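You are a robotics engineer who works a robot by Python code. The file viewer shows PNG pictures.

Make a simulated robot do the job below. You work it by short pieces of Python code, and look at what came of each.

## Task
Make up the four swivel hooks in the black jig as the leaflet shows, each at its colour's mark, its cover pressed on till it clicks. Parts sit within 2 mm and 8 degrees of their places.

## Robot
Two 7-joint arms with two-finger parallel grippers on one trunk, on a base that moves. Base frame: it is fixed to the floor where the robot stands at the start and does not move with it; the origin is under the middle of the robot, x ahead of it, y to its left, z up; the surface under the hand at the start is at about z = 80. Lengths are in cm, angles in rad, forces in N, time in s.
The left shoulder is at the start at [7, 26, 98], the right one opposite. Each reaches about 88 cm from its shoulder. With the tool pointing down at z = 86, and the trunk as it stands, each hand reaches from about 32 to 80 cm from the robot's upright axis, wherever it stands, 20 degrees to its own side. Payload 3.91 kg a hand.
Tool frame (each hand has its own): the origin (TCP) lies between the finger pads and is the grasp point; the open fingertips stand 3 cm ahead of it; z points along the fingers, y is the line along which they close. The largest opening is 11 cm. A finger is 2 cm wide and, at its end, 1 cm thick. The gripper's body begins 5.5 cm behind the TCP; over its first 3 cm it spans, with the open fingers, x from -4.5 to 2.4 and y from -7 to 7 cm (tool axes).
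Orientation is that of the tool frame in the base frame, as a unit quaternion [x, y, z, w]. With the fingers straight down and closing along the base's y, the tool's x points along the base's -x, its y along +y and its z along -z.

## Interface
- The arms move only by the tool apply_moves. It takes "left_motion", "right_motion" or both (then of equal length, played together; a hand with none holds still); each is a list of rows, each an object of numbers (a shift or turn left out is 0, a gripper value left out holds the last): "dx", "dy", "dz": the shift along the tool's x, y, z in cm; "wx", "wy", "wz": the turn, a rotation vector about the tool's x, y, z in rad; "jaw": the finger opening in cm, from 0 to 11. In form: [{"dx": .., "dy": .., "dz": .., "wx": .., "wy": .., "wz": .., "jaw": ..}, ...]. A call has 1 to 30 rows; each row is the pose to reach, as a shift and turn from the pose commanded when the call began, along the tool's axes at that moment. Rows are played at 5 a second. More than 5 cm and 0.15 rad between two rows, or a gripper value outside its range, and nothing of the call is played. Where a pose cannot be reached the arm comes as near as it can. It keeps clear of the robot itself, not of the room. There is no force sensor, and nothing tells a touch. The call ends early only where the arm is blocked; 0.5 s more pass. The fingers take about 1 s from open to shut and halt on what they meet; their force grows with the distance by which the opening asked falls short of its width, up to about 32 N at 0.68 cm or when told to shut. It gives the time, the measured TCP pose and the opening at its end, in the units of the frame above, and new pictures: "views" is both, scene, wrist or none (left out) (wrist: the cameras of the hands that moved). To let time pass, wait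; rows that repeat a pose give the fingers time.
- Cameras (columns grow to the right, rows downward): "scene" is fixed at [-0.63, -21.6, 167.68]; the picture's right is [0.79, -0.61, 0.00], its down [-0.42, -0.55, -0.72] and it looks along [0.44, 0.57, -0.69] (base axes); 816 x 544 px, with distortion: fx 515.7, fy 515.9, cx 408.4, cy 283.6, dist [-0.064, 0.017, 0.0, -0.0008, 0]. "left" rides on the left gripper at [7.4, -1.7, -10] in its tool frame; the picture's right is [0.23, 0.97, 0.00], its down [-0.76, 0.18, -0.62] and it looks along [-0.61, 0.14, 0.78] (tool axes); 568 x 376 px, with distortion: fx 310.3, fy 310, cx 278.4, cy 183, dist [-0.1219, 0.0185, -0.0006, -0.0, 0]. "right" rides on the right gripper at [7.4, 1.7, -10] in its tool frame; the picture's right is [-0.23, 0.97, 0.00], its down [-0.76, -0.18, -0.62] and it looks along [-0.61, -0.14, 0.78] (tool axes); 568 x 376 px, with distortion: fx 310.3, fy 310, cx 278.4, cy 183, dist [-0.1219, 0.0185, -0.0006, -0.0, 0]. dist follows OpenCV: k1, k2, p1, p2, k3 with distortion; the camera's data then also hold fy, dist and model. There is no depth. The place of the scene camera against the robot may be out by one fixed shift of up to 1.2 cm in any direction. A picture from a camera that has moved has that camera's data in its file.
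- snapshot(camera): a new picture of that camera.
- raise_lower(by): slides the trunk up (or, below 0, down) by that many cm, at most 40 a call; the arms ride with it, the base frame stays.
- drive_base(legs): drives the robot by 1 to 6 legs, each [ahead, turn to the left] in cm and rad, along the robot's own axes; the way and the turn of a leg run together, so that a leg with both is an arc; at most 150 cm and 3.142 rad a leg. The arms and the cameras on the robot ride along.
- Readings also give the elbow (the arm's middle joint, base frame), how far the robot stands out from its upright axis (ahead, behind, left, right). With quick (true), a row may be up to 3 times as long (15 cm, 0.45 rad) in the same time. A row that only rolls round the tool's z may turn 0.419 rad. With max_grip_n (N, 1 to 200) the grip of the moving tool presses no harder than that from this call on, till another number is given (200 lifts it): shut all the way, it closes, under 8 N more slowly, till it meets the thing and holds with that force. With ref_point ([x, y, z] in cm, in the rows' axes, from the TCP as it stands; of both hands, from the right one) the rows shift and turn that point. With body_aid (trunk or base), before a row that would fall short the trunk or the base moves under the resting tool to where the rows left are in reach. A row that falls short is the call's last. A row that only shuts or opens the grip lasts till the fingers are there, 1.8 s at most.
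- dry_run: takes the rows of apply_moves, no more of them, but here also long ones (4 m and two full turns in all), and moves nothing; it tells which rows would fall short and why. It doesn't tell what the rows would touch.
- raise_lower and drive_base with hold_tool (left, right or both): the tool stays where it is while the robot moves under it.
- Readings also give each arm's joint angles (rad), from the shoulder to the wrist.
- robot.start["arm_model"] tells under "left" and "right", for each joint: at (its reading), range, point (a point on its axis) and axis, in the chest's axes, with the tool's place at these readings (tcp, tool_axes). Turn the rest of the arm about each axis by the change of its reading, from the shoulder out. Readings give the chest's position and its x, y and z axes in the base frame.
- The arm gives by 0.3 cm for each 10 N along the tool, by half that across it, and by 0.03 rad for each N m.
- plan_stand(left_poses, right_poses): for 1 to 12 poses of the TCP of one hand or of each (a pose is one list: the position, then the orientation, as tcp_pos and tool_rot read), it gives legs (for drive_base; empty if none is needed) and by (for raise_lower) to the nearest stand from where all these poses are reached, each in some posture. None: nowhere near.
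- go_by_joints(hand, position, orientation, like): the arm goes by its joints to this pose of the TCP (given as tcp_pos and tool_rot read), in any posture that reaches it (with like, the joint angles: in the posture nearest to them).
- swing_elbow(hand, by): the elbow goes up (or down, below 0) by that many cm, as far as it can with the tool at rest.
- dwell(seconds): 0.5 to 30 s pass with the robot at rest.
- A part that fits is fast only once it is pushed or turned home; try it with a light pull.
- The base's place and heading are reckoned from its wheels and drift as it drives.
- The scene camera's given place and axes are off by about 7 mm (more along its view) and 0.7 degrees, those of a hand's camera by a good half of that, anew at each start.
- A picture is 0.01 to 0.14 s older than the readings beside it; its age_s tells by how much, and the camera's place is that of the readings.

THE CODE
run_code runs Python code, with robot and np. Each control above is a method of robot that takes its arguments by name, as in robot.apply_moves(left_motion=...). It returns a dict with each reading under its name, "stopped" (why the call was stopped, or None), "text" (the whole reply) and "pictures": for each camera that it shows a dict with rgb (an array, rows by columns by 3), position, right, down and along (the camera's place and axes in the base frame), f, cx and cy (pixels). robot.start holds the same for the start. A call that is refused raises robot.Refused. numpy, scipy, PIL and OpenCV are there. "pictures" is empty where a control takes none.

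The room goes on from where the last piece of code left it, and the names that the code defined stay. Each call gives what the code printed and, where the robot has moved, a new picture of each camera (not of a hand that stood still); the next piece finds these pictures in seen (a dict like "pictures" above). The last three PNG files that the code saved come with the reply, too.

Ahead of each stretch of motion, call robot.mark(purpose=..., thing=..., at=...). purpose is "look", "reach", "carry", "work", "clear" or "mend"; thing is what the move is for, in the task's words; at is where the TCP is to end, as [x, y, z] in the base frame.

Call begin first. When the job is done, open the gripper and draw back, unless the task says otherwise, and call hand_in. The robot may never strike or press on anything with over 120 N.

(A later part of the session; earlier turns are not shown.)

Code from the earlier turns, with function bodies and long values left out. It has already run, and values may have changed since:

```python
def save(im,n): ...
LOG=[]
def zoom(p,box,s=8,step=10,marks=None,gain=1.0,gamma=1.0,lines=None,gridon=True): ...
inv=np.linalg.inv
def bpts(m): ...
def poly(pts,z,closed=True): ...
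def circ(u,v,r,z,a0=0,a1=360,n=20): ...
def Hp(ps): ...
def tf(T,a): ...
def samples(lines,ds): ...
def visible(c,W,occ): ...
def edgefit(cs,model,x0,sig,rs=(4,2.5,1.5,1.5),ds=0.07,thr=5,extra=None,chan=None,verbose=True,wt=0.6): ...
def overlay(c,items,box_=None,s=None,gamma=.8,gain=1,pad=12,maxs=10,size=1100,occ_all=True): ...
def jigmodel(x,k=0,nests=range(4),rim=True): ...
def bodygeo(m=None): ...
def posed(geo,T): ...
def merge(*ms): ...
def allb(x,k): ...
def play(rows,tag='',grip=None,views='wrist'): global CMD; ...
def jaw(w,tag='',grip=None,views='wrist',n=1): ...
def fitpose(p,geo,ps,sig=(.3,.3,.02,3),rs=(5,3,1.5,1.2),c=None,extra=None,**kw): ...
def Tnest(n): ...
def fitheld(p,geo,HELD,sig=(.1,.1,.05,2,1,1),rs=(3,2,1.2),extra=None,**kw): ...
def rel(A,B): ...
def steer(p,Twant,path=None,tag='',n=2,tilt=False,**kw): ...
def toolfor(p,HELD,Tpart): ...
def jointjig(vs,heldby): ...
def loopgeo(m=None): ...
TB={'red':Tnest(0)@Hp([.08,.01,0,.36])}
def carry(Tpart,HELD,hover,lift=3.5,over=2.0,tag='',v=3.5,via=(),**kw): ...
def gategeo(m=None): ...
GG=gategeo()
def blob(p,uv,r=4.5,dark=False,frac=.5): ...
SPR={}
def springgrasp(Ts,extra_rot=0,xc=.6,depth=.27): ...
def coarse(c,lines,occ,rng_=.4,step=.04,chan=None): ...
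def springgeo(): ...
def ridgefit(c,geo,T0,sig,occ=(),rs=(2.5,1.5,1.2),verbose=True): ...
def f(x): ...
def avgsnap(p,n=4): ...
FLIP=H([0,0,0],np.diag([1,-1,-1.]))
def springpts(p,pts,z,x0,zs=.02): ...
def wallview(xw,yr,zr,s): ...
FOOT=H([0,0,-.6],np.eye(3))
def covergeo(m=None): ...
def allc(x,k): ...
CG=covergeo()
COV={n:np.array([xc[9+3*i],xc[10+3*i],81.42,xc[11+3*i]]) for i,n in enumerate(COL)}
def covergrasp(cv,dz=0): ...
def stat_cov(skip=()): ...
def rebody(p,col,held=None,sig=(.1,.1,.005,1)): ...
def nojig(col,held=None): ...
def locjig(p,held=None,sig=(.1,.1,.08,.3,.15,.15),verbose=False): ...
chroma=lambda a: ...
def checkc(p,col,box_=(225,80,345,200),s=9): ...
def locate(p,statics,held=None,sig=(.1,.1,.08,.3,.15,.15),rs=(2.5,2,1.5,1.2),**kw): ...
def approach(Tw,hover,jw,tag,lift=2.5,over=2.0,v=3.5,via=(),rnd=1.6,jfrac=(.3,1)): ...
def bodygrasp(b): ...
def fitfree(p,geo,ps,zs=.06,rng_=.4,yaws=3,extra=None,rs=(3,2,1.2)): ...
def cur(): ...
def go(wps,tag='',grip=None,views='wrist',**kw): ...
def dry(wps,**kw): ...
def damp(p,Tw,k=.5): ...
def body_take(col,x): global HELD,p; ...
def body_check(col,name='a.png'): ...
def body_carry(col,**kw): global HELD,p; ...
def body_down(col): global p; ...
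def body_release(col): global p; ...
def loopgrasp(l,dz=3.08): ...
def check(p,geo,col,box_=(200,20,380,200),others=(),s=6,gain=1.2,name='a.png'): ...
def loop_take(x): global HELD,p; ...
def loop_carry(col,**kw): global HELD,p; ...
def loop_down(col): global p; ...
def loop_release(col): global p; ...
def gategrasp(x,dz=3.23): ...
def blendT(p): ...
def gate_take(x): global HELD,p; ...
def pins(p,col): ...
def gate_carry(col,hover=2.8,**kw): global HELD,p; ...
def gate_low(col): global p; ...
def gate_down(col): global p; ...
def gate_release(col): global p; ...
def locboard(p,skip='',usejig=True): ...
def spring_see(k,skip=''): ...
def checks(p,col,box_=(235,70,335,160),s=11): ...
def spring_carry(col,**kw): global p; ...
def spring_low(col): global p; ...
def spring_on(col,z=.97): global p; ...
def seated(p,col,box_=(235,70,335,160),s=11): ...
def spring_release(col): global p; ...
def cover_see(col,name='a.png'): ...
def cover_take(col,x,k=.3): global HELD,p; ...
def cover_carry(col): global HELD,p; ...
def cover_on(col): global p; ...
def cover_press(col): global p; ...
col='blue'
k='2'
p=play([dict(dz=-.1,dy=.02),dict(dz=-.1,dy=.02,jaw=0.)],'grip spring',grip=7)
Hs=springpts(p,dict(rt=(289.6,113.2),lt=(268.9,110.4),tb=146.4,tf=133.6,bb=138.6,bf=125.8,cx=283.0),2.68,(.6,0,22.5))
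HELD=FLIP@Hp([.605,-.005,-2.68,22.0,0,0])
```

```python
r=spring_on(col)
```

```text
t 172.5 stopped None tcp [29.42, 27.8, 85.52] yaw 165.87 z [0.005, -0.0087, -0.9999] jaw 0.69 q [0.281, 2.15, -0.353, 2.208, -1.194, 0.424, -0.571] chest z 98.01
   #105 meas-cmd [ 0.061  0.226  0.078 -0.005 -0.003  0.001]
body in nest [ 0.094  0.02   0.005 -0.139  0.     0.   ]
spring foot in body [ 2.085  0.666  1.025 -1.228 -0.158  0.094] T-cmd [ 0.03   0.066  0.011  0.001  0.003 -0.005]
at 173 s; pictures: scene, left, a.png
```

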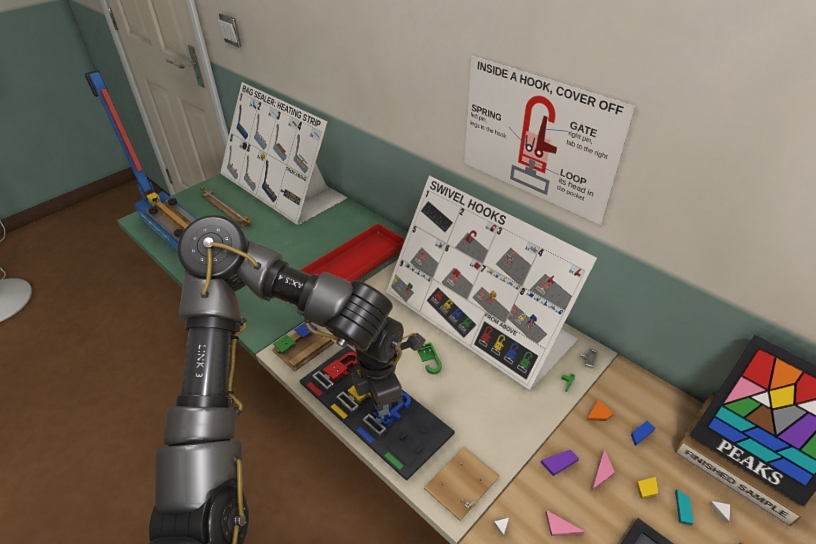

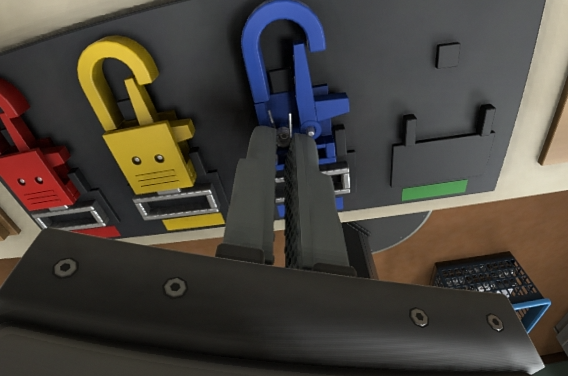

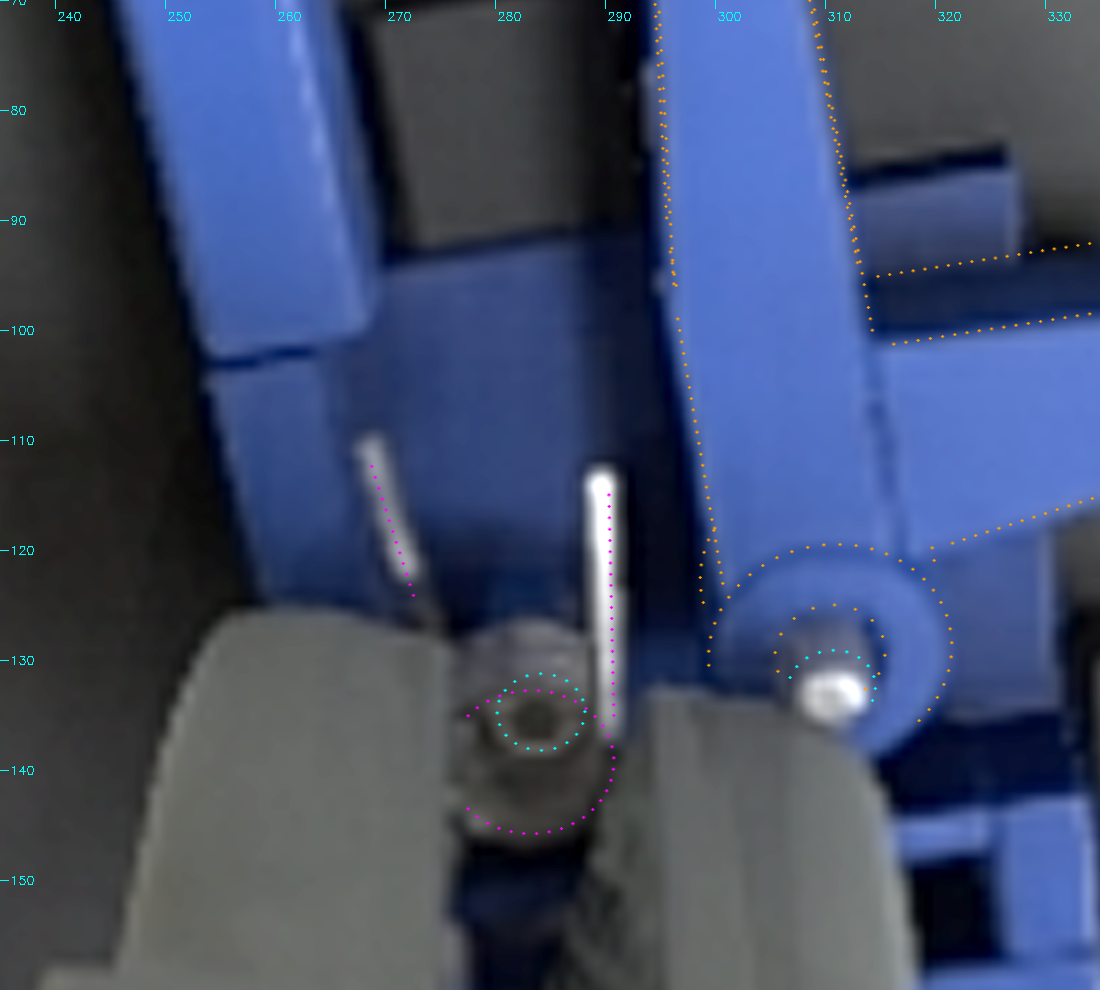

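```python
spring_release(col)
save(np.hstack([zoom(p,(250,85,330,160),8,gain=1.3),zoom(LOG[72],(250,85,330,160),8,gain=1.1)]),'b.png')
```

```text
t 173.1 stopped None tcp [29.45, 27.82, 85.49] yaw 165.87 z [0.005, -0.0087, -0.9999] jaw 1.27 q [0.281, 2.15, -0.353, 2.208, -1.194, 0.424, -0.572] chest z 98.01
   #106 meas-cmd [ 0.091  0.246  0.048 -0.005 -0.003  0.001]
body in nest [ 0.093  0.013  0.006 -0.047  0.     0.   ]
ridge [-0.005  0.041  0.001 -0.371] n 79 rms 0.19
spring top in body [ 2.085  0.661  0.851 -0.371  0.     0.   ]
at 173 s; pictures: scene, left, a.png, b.png
```

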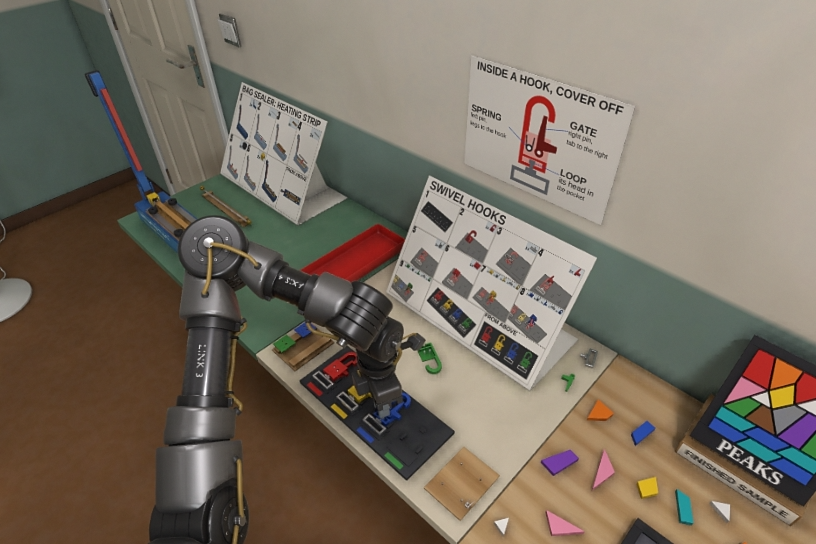

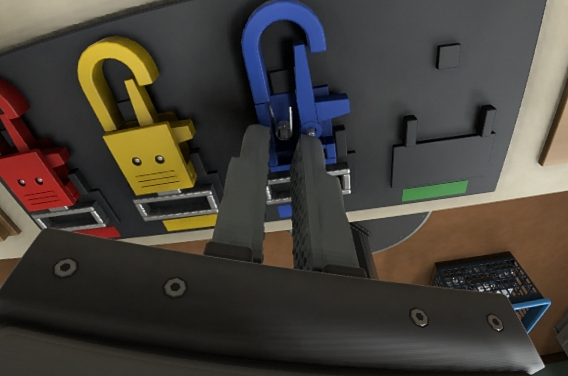

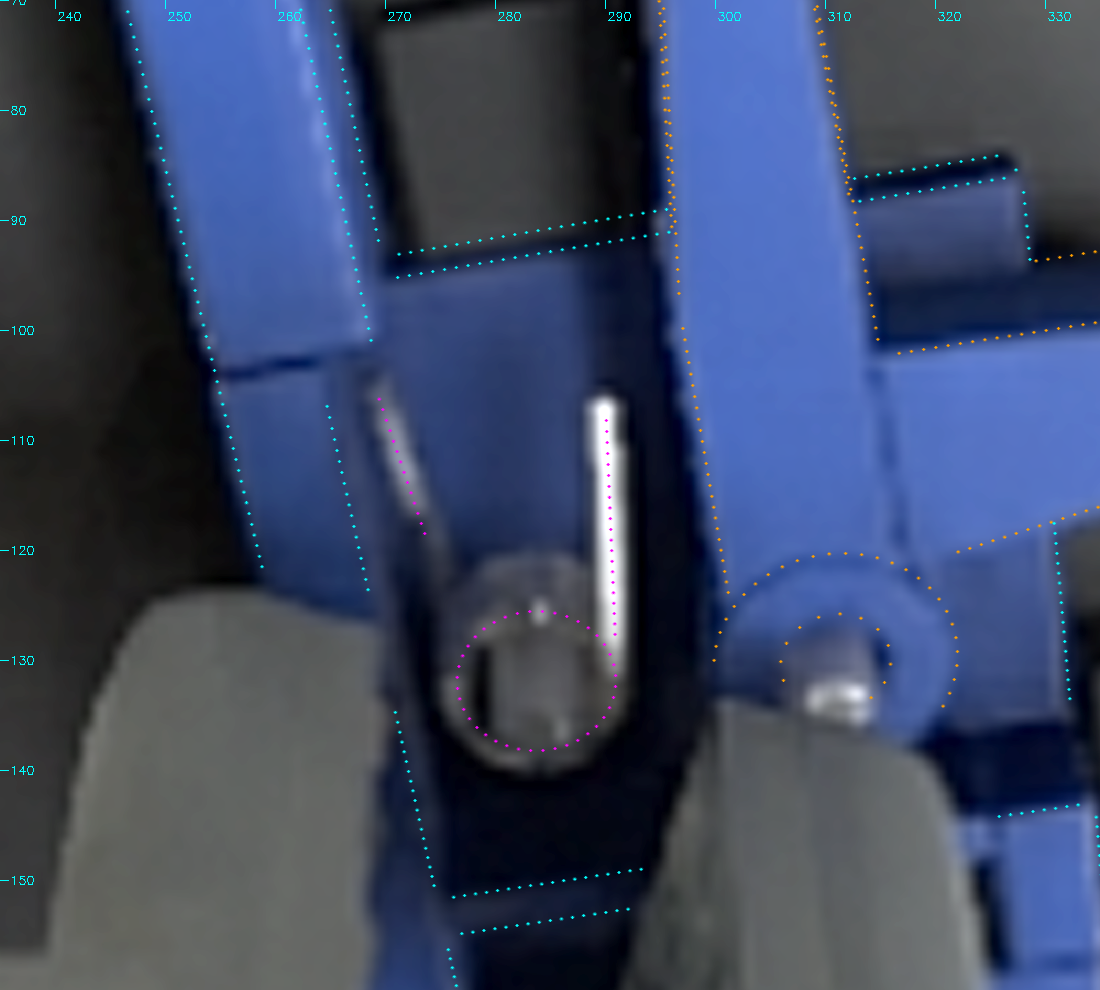

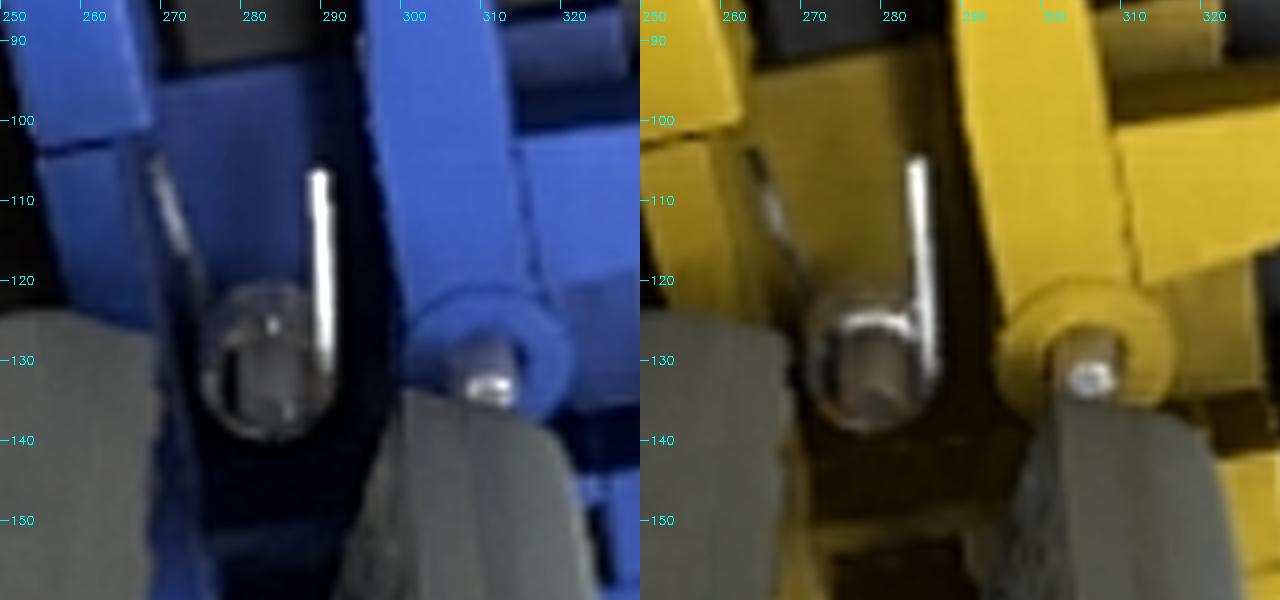

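```python
print(COV)
Tw=covergrasp(COV[col]); print(Tw[:3,3])
robot.mark(purpose='reach',thing='blue cover',at=Tw[:3,3].tolist())
p=approach(Tw,1.0,4.1,'over blue cover',lift=1.8,over=1.8,v=2.8,rnd=1.2)
x=cover_see(col)
```

```text
{'blue': array([26.359, 56.099, 81.42 ,  8.048]), 'green': array([20.551, 55.16 , 81.42 ,  8.931])}
[28.438 56.393 84.37 ]
t 176.1 stopped None tcp [28.38, 56.38, 85.32] yaw -171.74 z [0.0026, -0.0078, -1.0] jaw 4.06 q [0.639, 2.285, -1.168, 1.571, -1.173, 0.56, -1.189] chest z 98.01
   #107 meas-cmd [ 0.012 -0.013  0.01  -0.004 -0.001 -0.   ]
fit [26.299 56.059 81.426  8.668] sd [0.01  0.006 0.017 0.156] n [318] rms 0.16
cover in tool [-2.162  0.114  3.93 ] T-cmd [ 0.031  0.118  0.055 -0.003 -0.004  0.001]
at 176 s; pictures: scene, left, a.png
```

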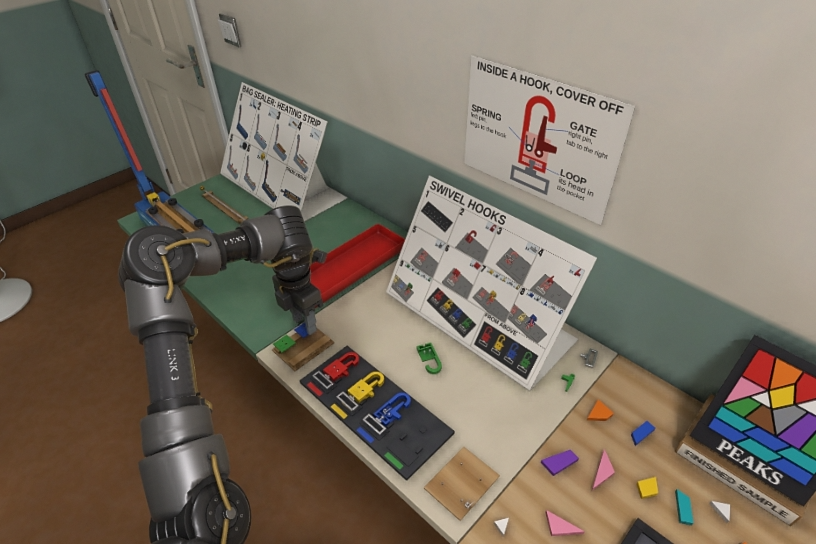

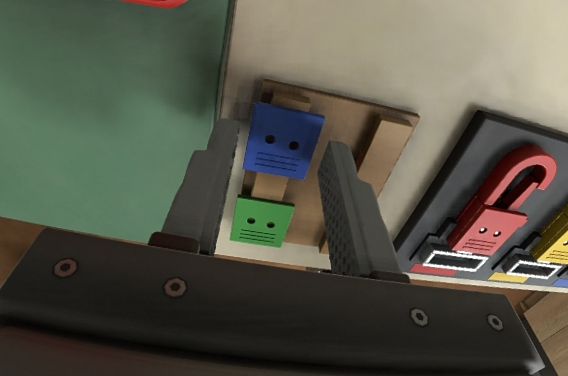

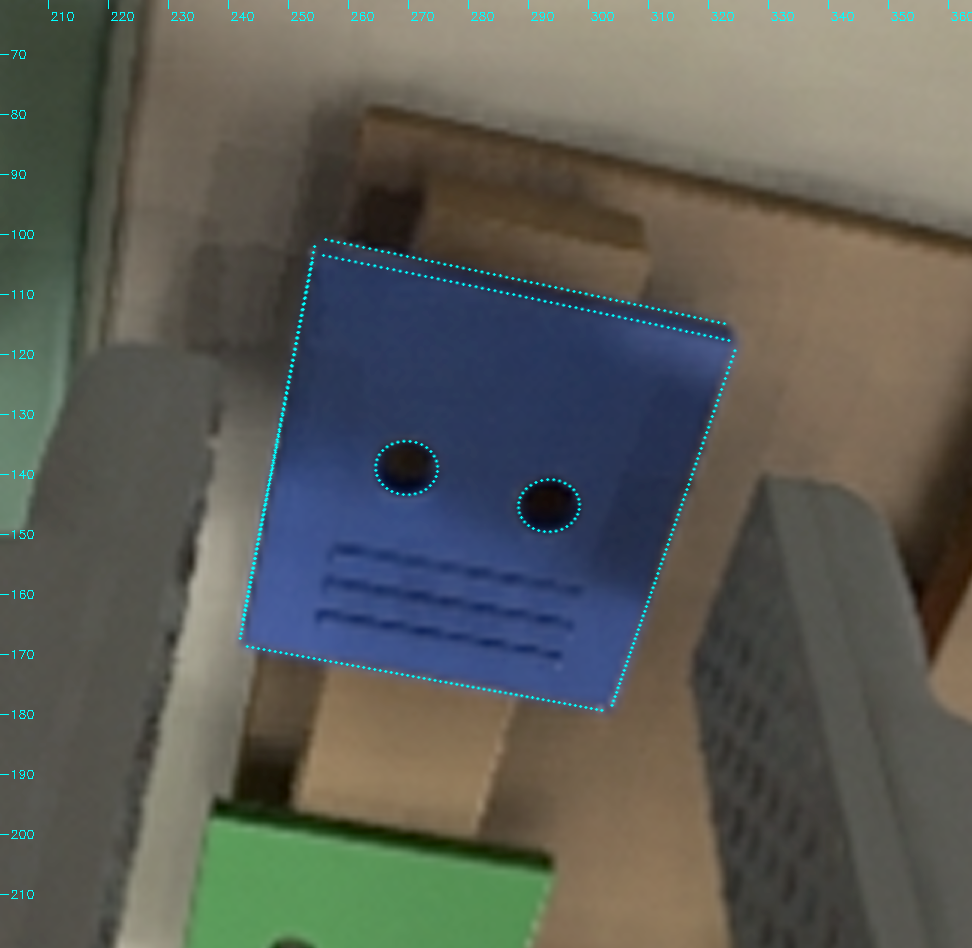

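```python
ok=cover_take(col,x); print(ok,p['jaw'])
```

```text
t 177.4 stopped None tcp [28.44, 56.43, 84.49] yaw -171.17 z [0.0045, -0.0057, -1.0] jaw 4.06 q [0.654, 2.276, -1.185, 1.58, -1.164, 0.541, -1.171] chest z 98.01
   #108 meas-cmd [ 0.111  0.135  0.129 -0.002 -0.002  0.003]
fit [26.299 56.061 81.437  8.726] sd [0.009 0.006 0.015 0.15 ] n [318] rms 0.15
cover in tool [-2.068  0.12   3.107] T-cmd [-0.02   0.22   0.191 -0.002 -0.003  0.004]
t 179.0 stopped None tcp [28.46, 56.43, 84.5] yaw -171.17 z [0.0046, -0.0077, -1.0] jaw 3.34 q [0.654, 2.274, -1.185, 1.578, -1.164, 0.543, -1.171] chest z 98.01
   #109 meas-cmd [ 0.131  0.135  0.139 -0.004 -0.003  0.003]
fit [26.264 56.115 81.411  9.155] sd [0.01  0.007 0.018 0.154] n [282] rms 0.22
cover in tool [-2.087  0.04   3.122]
True 3.34
at 179 s; pictures: scene, left, a.png
```

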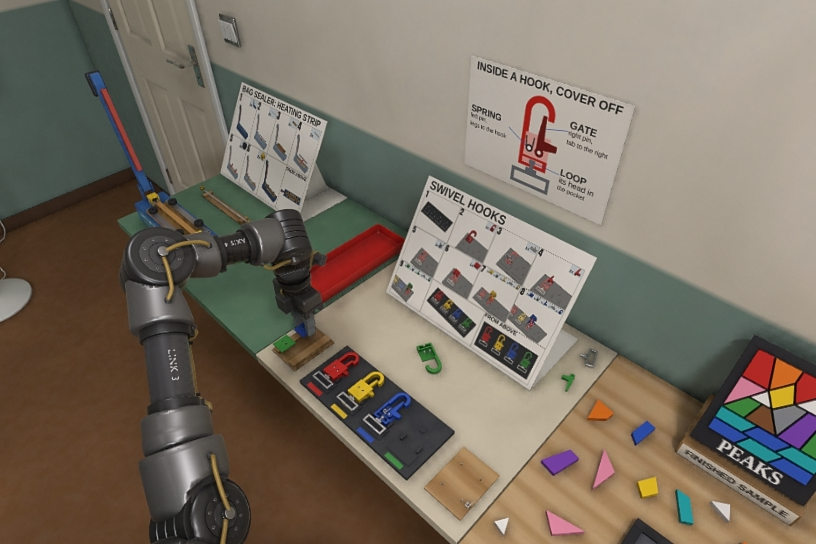

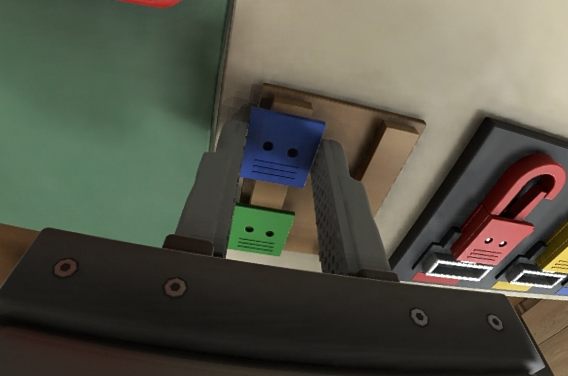

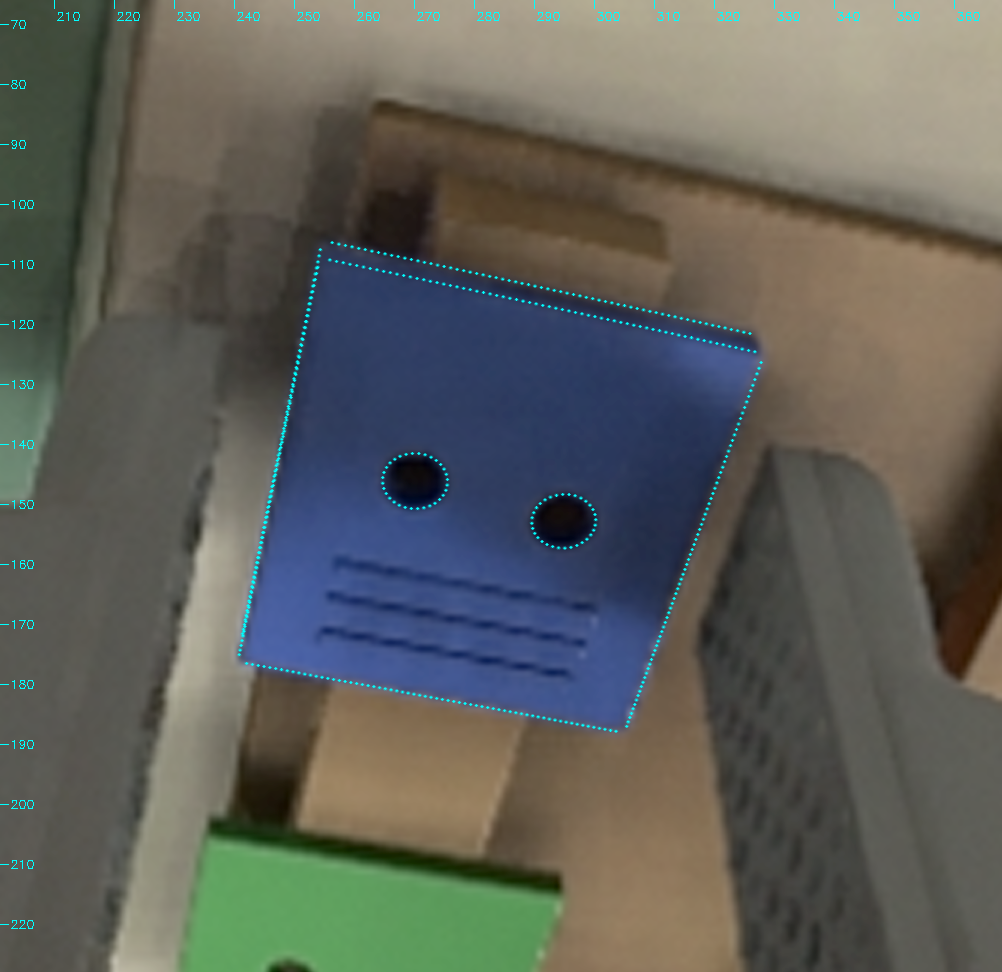

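```python
for i,q in enumerate(LOG):
    if 'cover' in q.get('tag',''): 
        s=''
        if 'grip' in q['tag'] or 'over body' in q['tag'] or 'over red' in q['tag'] or 'press' in q['tag'] or 'pull' in q['tag']:
            try: s=fitheld(q,CG,HELD,sig=(.15,.15,.15,2,.3,.3),verbose=False)[:3,3]
            except Exception as e: s=str(e)
        print(i,q['tag'],q['jaw'],q['tcp'],q['cmd'][2,3] if 'cmd' in q else '',s)
print([np.round([l[:,2].min(),l[:,2].max()],2) for l in CG[0]])
ids=[i for i,q in enumerate(LOG) if q.get('tag','')=='grip cover']
save(np.hstack([zoom(LOG[i],(225,95,340,200),4,gain=1.3) for i in ids]),'a.png')
```

```text
37 above red cover 4.11 [29.31 50.91 85.3 ] 85.38693857879571 
38 at red cover 4.11 [29.38 51.24 84.43] 84.4130825664109 
39 grip red cover 3.36 [29.45 51.13 84.36] 84.4130825664109 [-2.123  0.038  3.094]
40 cover over red 3.36 [27.65 41.74 86.56] 86.60872390603089 [-2.106  0.037  3.075]
41 cover low 3.36 [27.68 41.88 85.65] 85.54735731754708 
42 cover on 3.36 [27.65 41.78 85.18] 85.16963581795083 
43 cover press 3.29 [27.7  41.83 85.08] 84.72013313477424 [-2.042 -0.007  2.985]
44 cover press 2 3.29 [27.69 41.83 85.07] 84.32014824432785 [-2.036 -0.011  2.966]
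45 cover pull 3.29 [27.64 41.77 85.38] 85.4001074485331 [-2.033 -0.011  2.958]
73 above cover 4.1 [23.37 50.21 85.33] 85.31 
74 at cover 4.1 [23.47 50.01 84.44] 84.34587175756488 
75 grip cover 3.32 [23.52 50.02 84.48] 84.34587175756488 [-2.157 -0.008  3.024]
76 cover over body 3.32 [28.78 34.51 85.7 ] 85.62159188685484 [-2.161  0.013  3.046]
77 cover on 3.32 [29.   34.44 85.25] 85.16120833154834 
78 cover press 3.28 [28.91 34.34 85.24] 84.36130282537496 [-2.121 -0.007  2.968]
79 cover pull 3.28 [28.95 34.47 85.4 ] 85.41117880222751 [-2.132 -0.006  2.975]
107 over blue cover 4.06 [28.38 56.38 85.32] 85.31 
108 at cover 4.06 [28.44 56.43 84.49] 84.36053492163622 
109 grip cover 3.34 [28.46 56.43 84.5 ] 84.36053492163622 [-2.116  0.046  3.158]
[array([0.3, 0.3]), array([0., 0.]), array([0.3, 0.3]), array([0.3, 0.3])]
at 179 s; pictures: a.png
```

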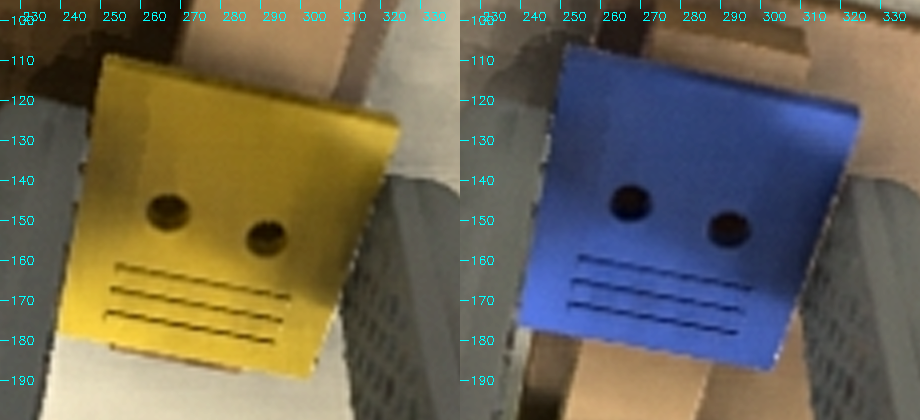

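```python
p=play([dict(jaw=3.8),dict(dz=.13,dy=.02),dict(dz=.13,dy=.02,jaw=0.)],'grip cover',grip=12)
T=locjig(p); x=fitpose(p,CG,COV[col],sig=(.15,.15,.03,2),rs=(4,2,1.2)); HELD=inv(T)@Hp(x); print('cover in tool',HELD[:3,3], fitheld(p,CG,HELD,sig=(.15,.15,.15,2,.3,.3),verbose=False)[:3,3])
```

```text
t 180.9 stopped None tcp [28.37, 56.36, 84.31] yaw -171.05 z [0.0043, -0.0037, -1.0] jaw 3.34 q [0.658, 2.274, -1.189, 1.585, -1.161, 0.534, -1.166] chest z 98.01
   #110 meas-cmd [ 0.038  0.085  0.079  0.    -0.002  0.005]
fit [26.262 56.142 81.424  9.36 ] sd [0.011 0.007 0.018 0.151] n [286] rms 0.19
cover in tool [-2.143  0.047  2.944] [-2.158  0.048  2.962]
at 181 s; pictures: scene
```

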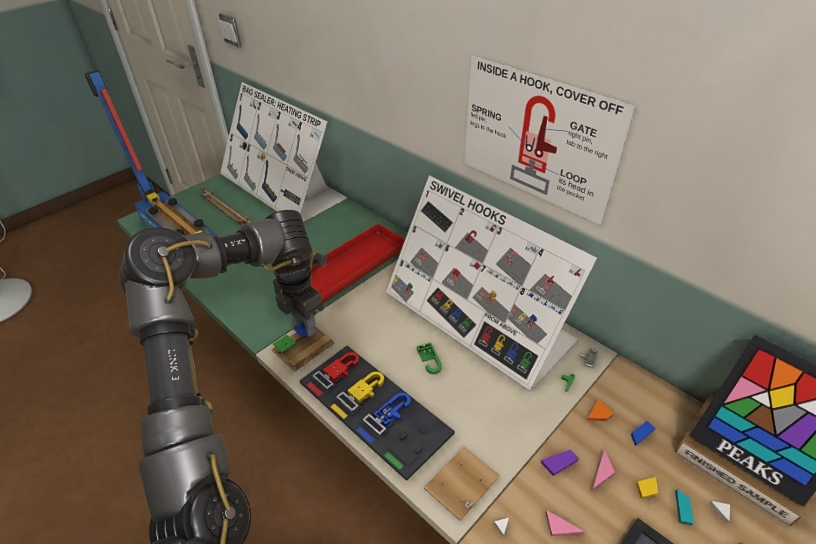

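```python
HELD[:3,3]=(HELD[:3,3]+np.array([-2.158,.048,2.962]))/2
print([np.round([l[:,2].min(),l[:,2].max()],2) for l in GG[0]])
r=cover_carry(col)
```

```text
[array([0.7, 0.7]), array([0., 0.]), array([0.72, 0.72]), array([0.72, 0.72]), array([0., 0.])]
t 184.6 stopped None tcp [30.11, 26.97, 85.59] yaw -171.74 z [0.0106, -0.0073, -0.9999] jaw 3.34 q [0.225, 2.166, -0.321, 2.194, -1.161, 0.424, -0.164] chest z 98.0
   #111 meas-cmd [ 0.07   0.112  0.065 -0.001 -0.002 -0.005]
shift in hand [ 0.01  -0.002 -0.003  0.208 -0.072 -0.025]
cover in body [ 0.011  0.044  1.473  0.103 -0.165 -0.161] T-cmd [ 0.057  0.046  0.071  0.003 -0.001 -0.006]
at 185 s; pictures: scene, left, a.png
```

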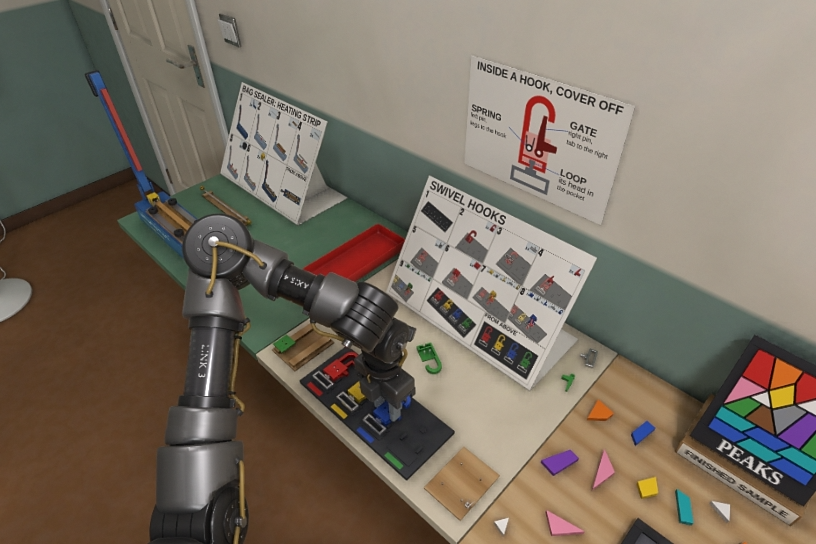

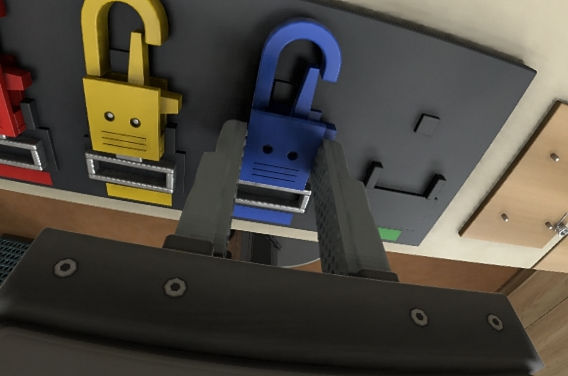

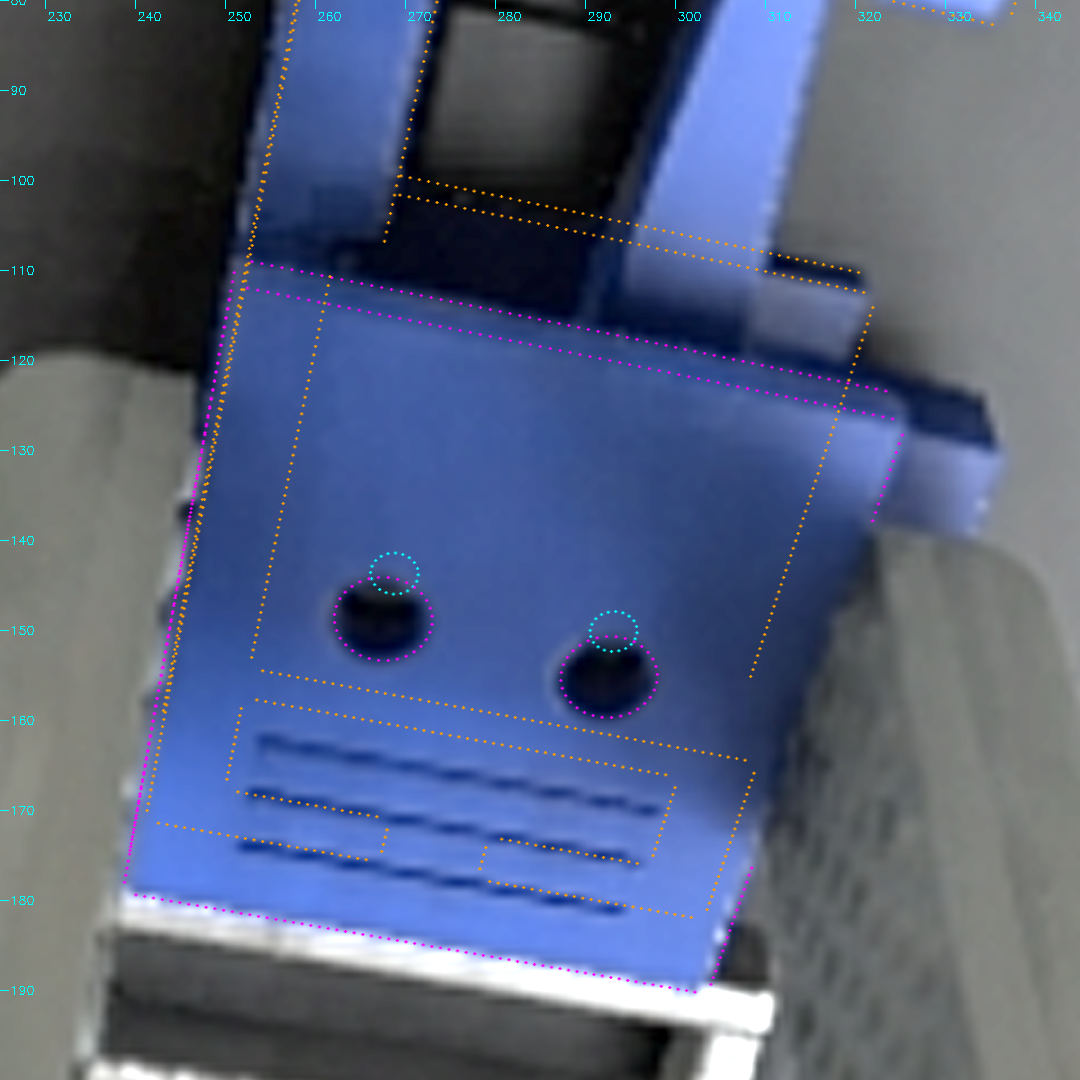

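```python
rebody(p,col,(CG,HELD),sig=(.03,.05,.003,.3))
print(rel(TB[col],p['T']@HELD))
r=cover_on(col)
```

```text
body in nest [ 0.105  0.099  0.006 -0.096  0.     0.   ]
[ 0.    -0.042  1.472  0.152 -0.165 -0.161]
t 185.6 stopped None tcp [30.17, 26.98, 85.38] yaw -171.74 z [0.0106, -0.0073, -0.9999] jaw 3.34 q [0.223, 2.157, -0.326, 2.194, -1.159, 0.415, -0.164] chest z 98.0
   #112 meas-cmd [ 0.13   0.072  0.267 -0.001 -0.002 -0.003]
shift in hand [-0.021 -0.001 -0.005 -0.029 -0.221  0.357]
cover in body [ 0.016 -0.023  1.119  0.14  -0.193 -0.095] T-cmd [ 0.073  0.018  0.127  0.002  0.    -0.003]
at 186 s; pictures: scene, left, a.png
```

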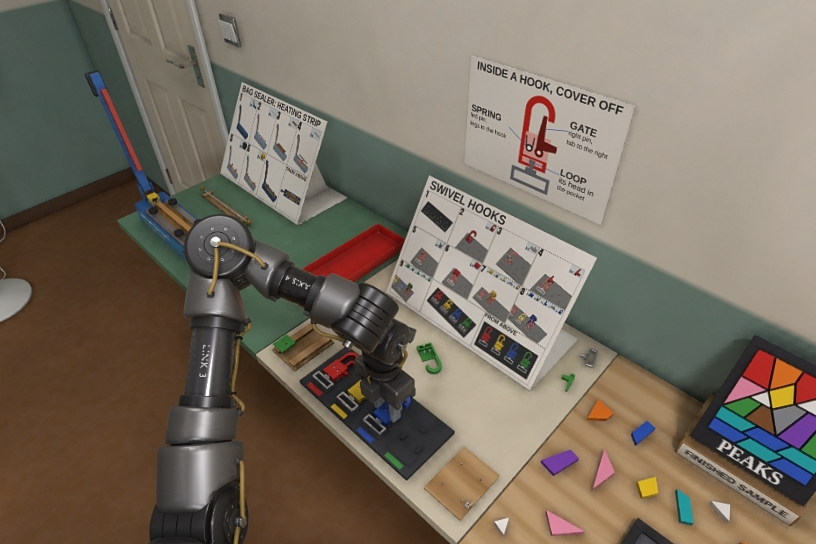

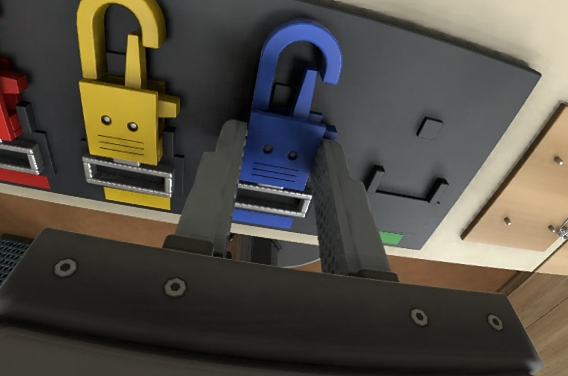

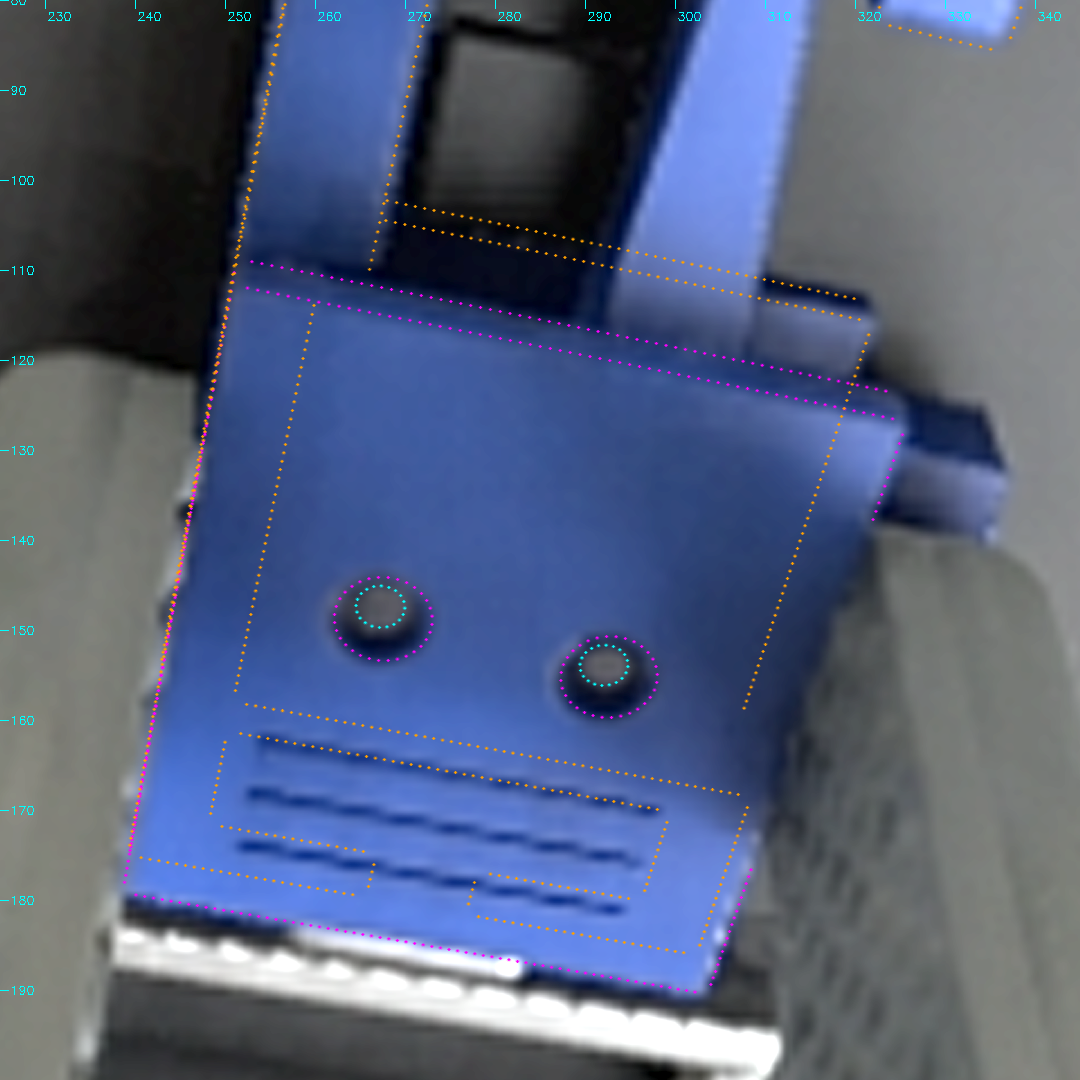

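```python
r=cover_press(col)
```

```text
t 186.8 stopped None tcp [30.05, 26.89, 85.11] yaw -171.74 z [0.0125, -0.0071, -0.9999] jaw 3.29 q [0.222, 2.154, -0.326, 2.194, -1.159, 0.408, -0.162] chest z 97.93
   #113 meas-cmd [ 0.003 -0.013  0.797 -0.001 -0.004 -0.003]
cover in body [-0.043 -0.069  1.001  0.179 -0.266 -0.226] T-cmd [ 0.008 -0.027  0.814  0.001 -0.002 -0.003]
t 187.7 stopped None tcp [30.0, 26.97, 85.42] yaw -171.74 z [0.0106, -0.0073, -0.9999] jaw 3.29 q [0.229, 2.162, -0.323, 2.196, -1.161, 0.421, -0.162] chest z 97.94
   #114 meas-cmd [-0.038  0.06   0.057 -0.001 -0.002 -0.003]
cover in body [-0.019 -0.02   1.321  0.141 -0.255 -0.144] T-cmd [ 0.037  0.017  0.081  0.001 -0.001 -0.003]
hook [-0.179 -0.846]; holes ?
loop [ 1.67  -3.279]; jig [-1.636 -2.968];
at 188 s; pictures: scene, a.png, b.png
```

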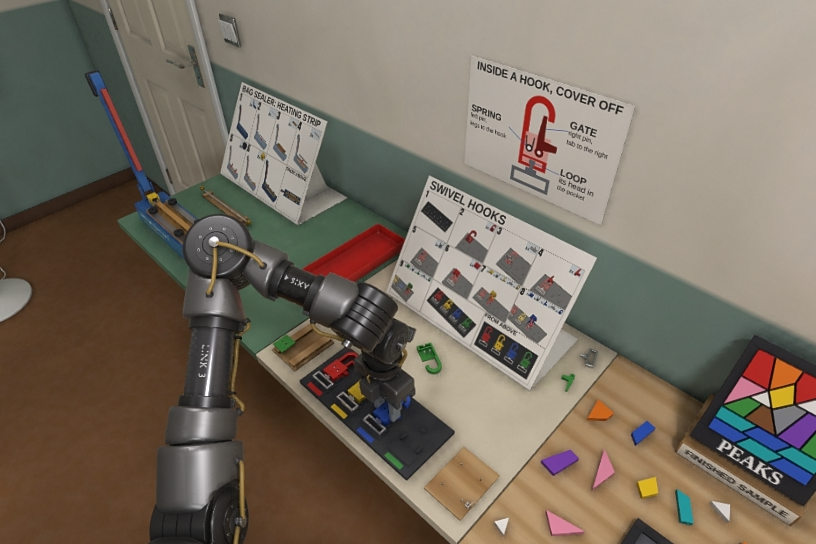

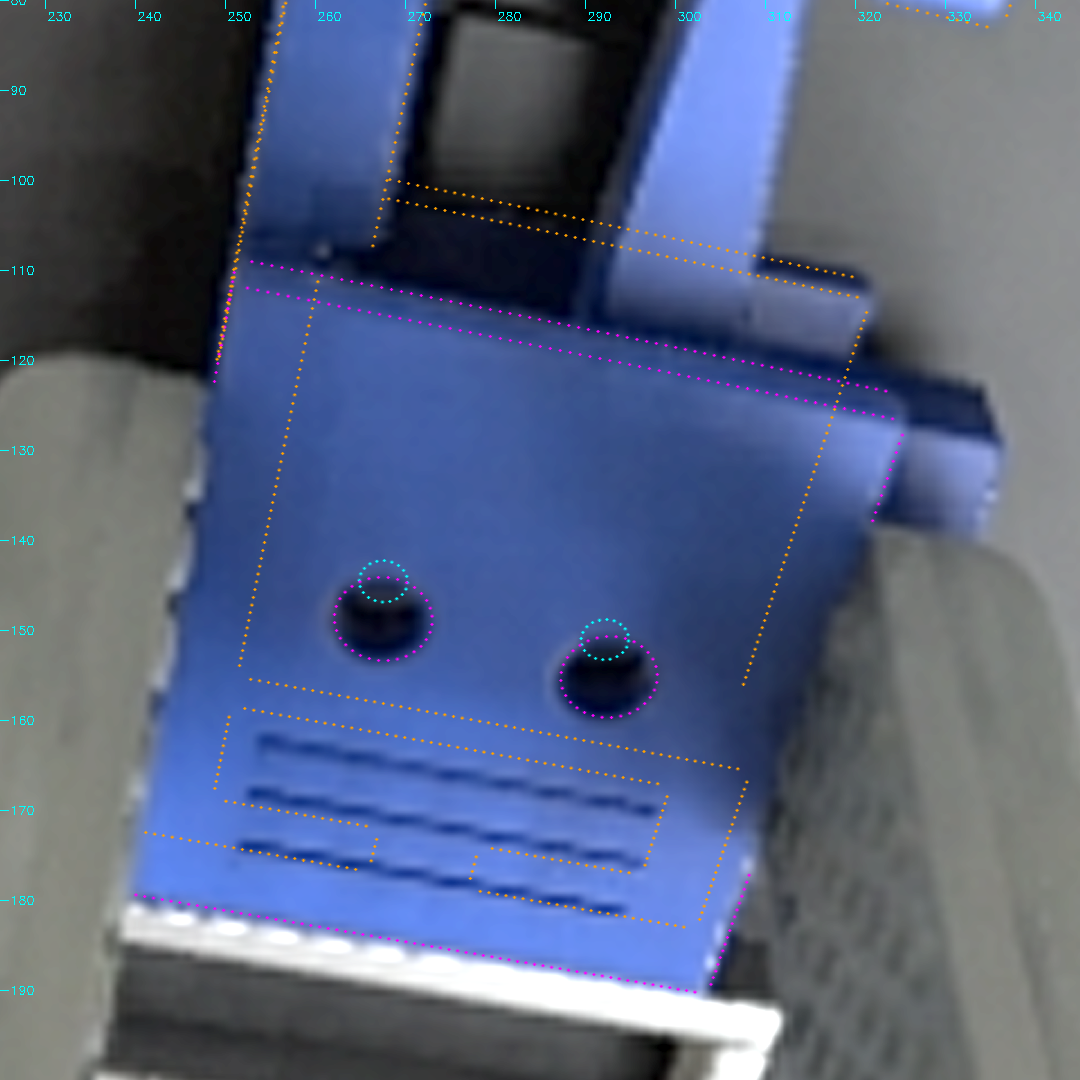

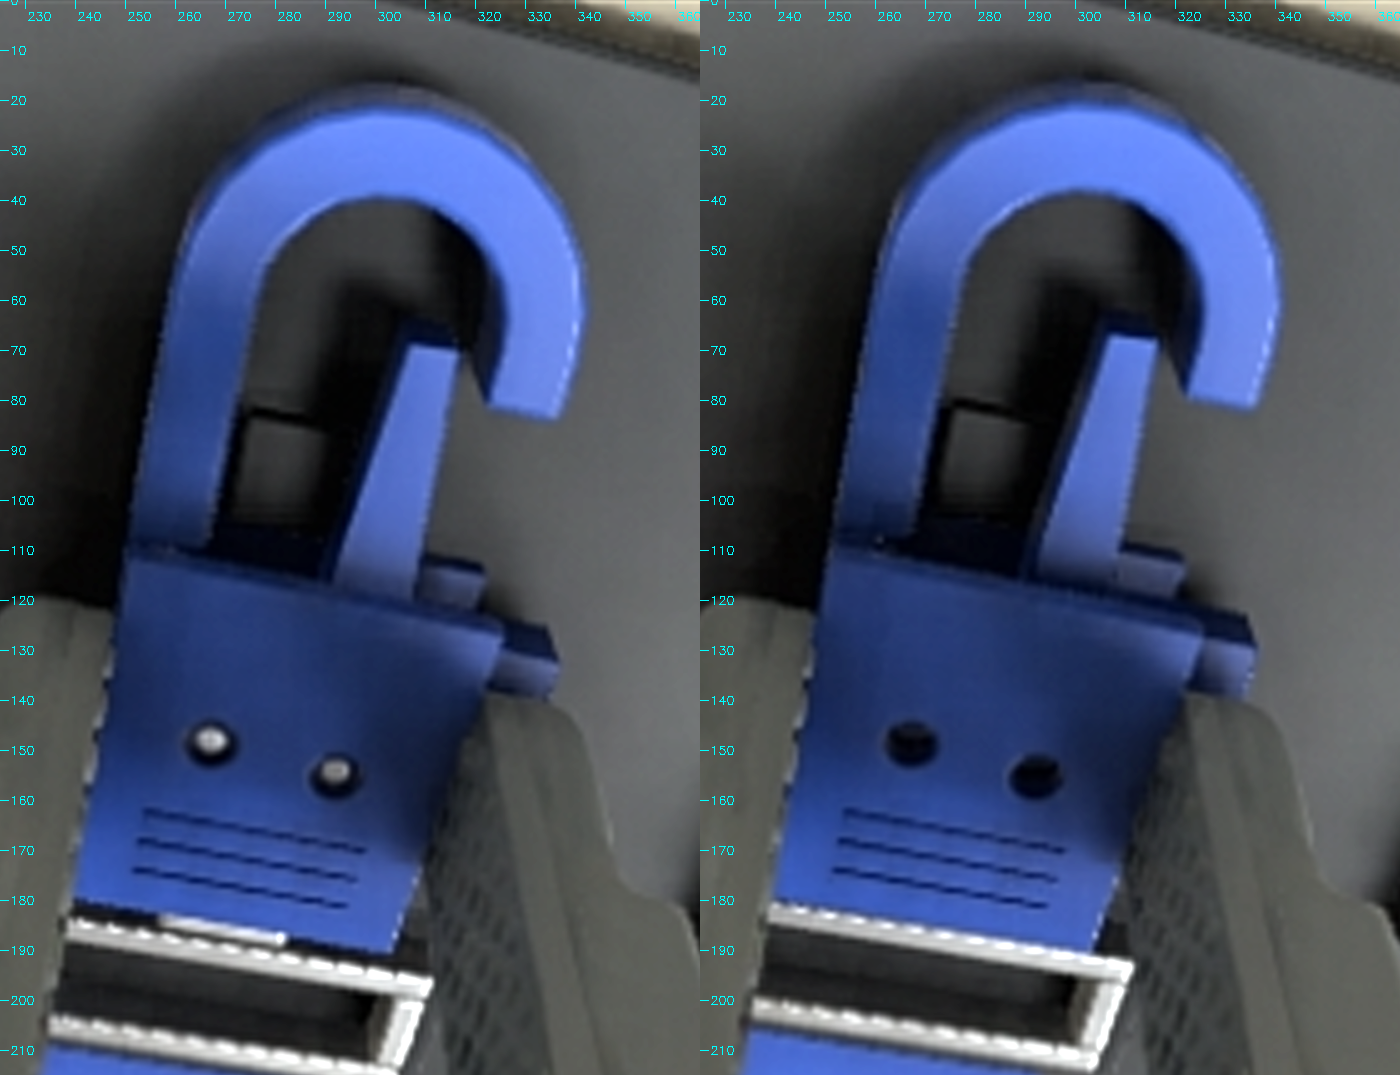

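```python
ids=[44,78,113]
save(np.hstack([zoom(LOG[i],(255,95,345,200),6,gain=1.4) for i in ids]),'a.png')
for i,cc in zip(ids,['red','yellow','blue']):
    q=LOG[i]; Hh=fitheld(q,CG,HELD,sig=(.15,.15,.15,2,1,1),verbose=False)
    T=locjig(q,(CG,Hh)); print(cc,'held',Hh[:3,3],rel(FLIP,Hh)[3:],'tcp in body',(inv(TB[cc])@T)[:3,3],'cover',rel(TB[cc],T@Hh),'tool',rel(TB[cc],T@FLIP)[3:])
ids=[42,77,112]
save(np.hstack([zoom(LOG[i],(255,95,345,200),6,gain=1.4) for i in ids]),'b.png')
for i,cc in zip(ids,['red','yellow','blue']):
    q=LOG[i]; Hh=fitheld(q,CG,HELD,sig=(.15,.15,.15,2,1,1),verbose=False)
    T=locjig(q,(CG,Hh)); print(cc,'held',Hh[:3,3],rel(FLIP,Hh)[3:],'tcp in body',(inv(TB[cc])@T)[:3,3],'cover',rel(TB[cc],T@Hh))
```

```text
red held [-2.032  0.002  2.965] [ 0.131 -0.954 -0.126] tcp in body [ 2.035 -0.048  4.085] cover [ 0.026  0.007  1.105 -0.24  -0.092 -0.56 ] tool [-0.369  0.863 -0.432]
yellow held [-2.127 -0.001  2.978] [ 0.268 -0.091  0.023] tcp in body [2.11  0.025 4.1  ] cover [ 0.012  0.021  1.101  0.097 -0.29  -0.556] tool [-0.171 -0.196 -0.58 ]
blue held [-2.114  0.02   2.897] [ 0.494 -0.093  0.309] tcp in body [ 2.069 -0.019  3.978] cover [-0.016 -0.039  1.059 -0.017 -0.485 -0.26 ] tool [-0.508 -0.387 -0.572]
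red held [-2.121  0.042  2.956] [0.588 2.847 0.776] tcp in body [ 2.04  -0.084  4.208] cover [-0.074 -0.066  1.247  0.173  3.698  0.635]
yellow held [-2.197  0.019  3.066] [-0.084  0.344  0.811] tcp in body [2.141 0.036 4.224] cover [-0.02  -0.013  1.133 -0.315 -0.369  0.143]
blue held [-2.17   0.051  2.972] [ 0.665 -0.143  0.761] tcp in body [2.134 0.022 4.091] cover [-0.014 -0.025  1.103  0.113 -0.464  0.324]
at 188 s; pictures: a.png, b.png
```

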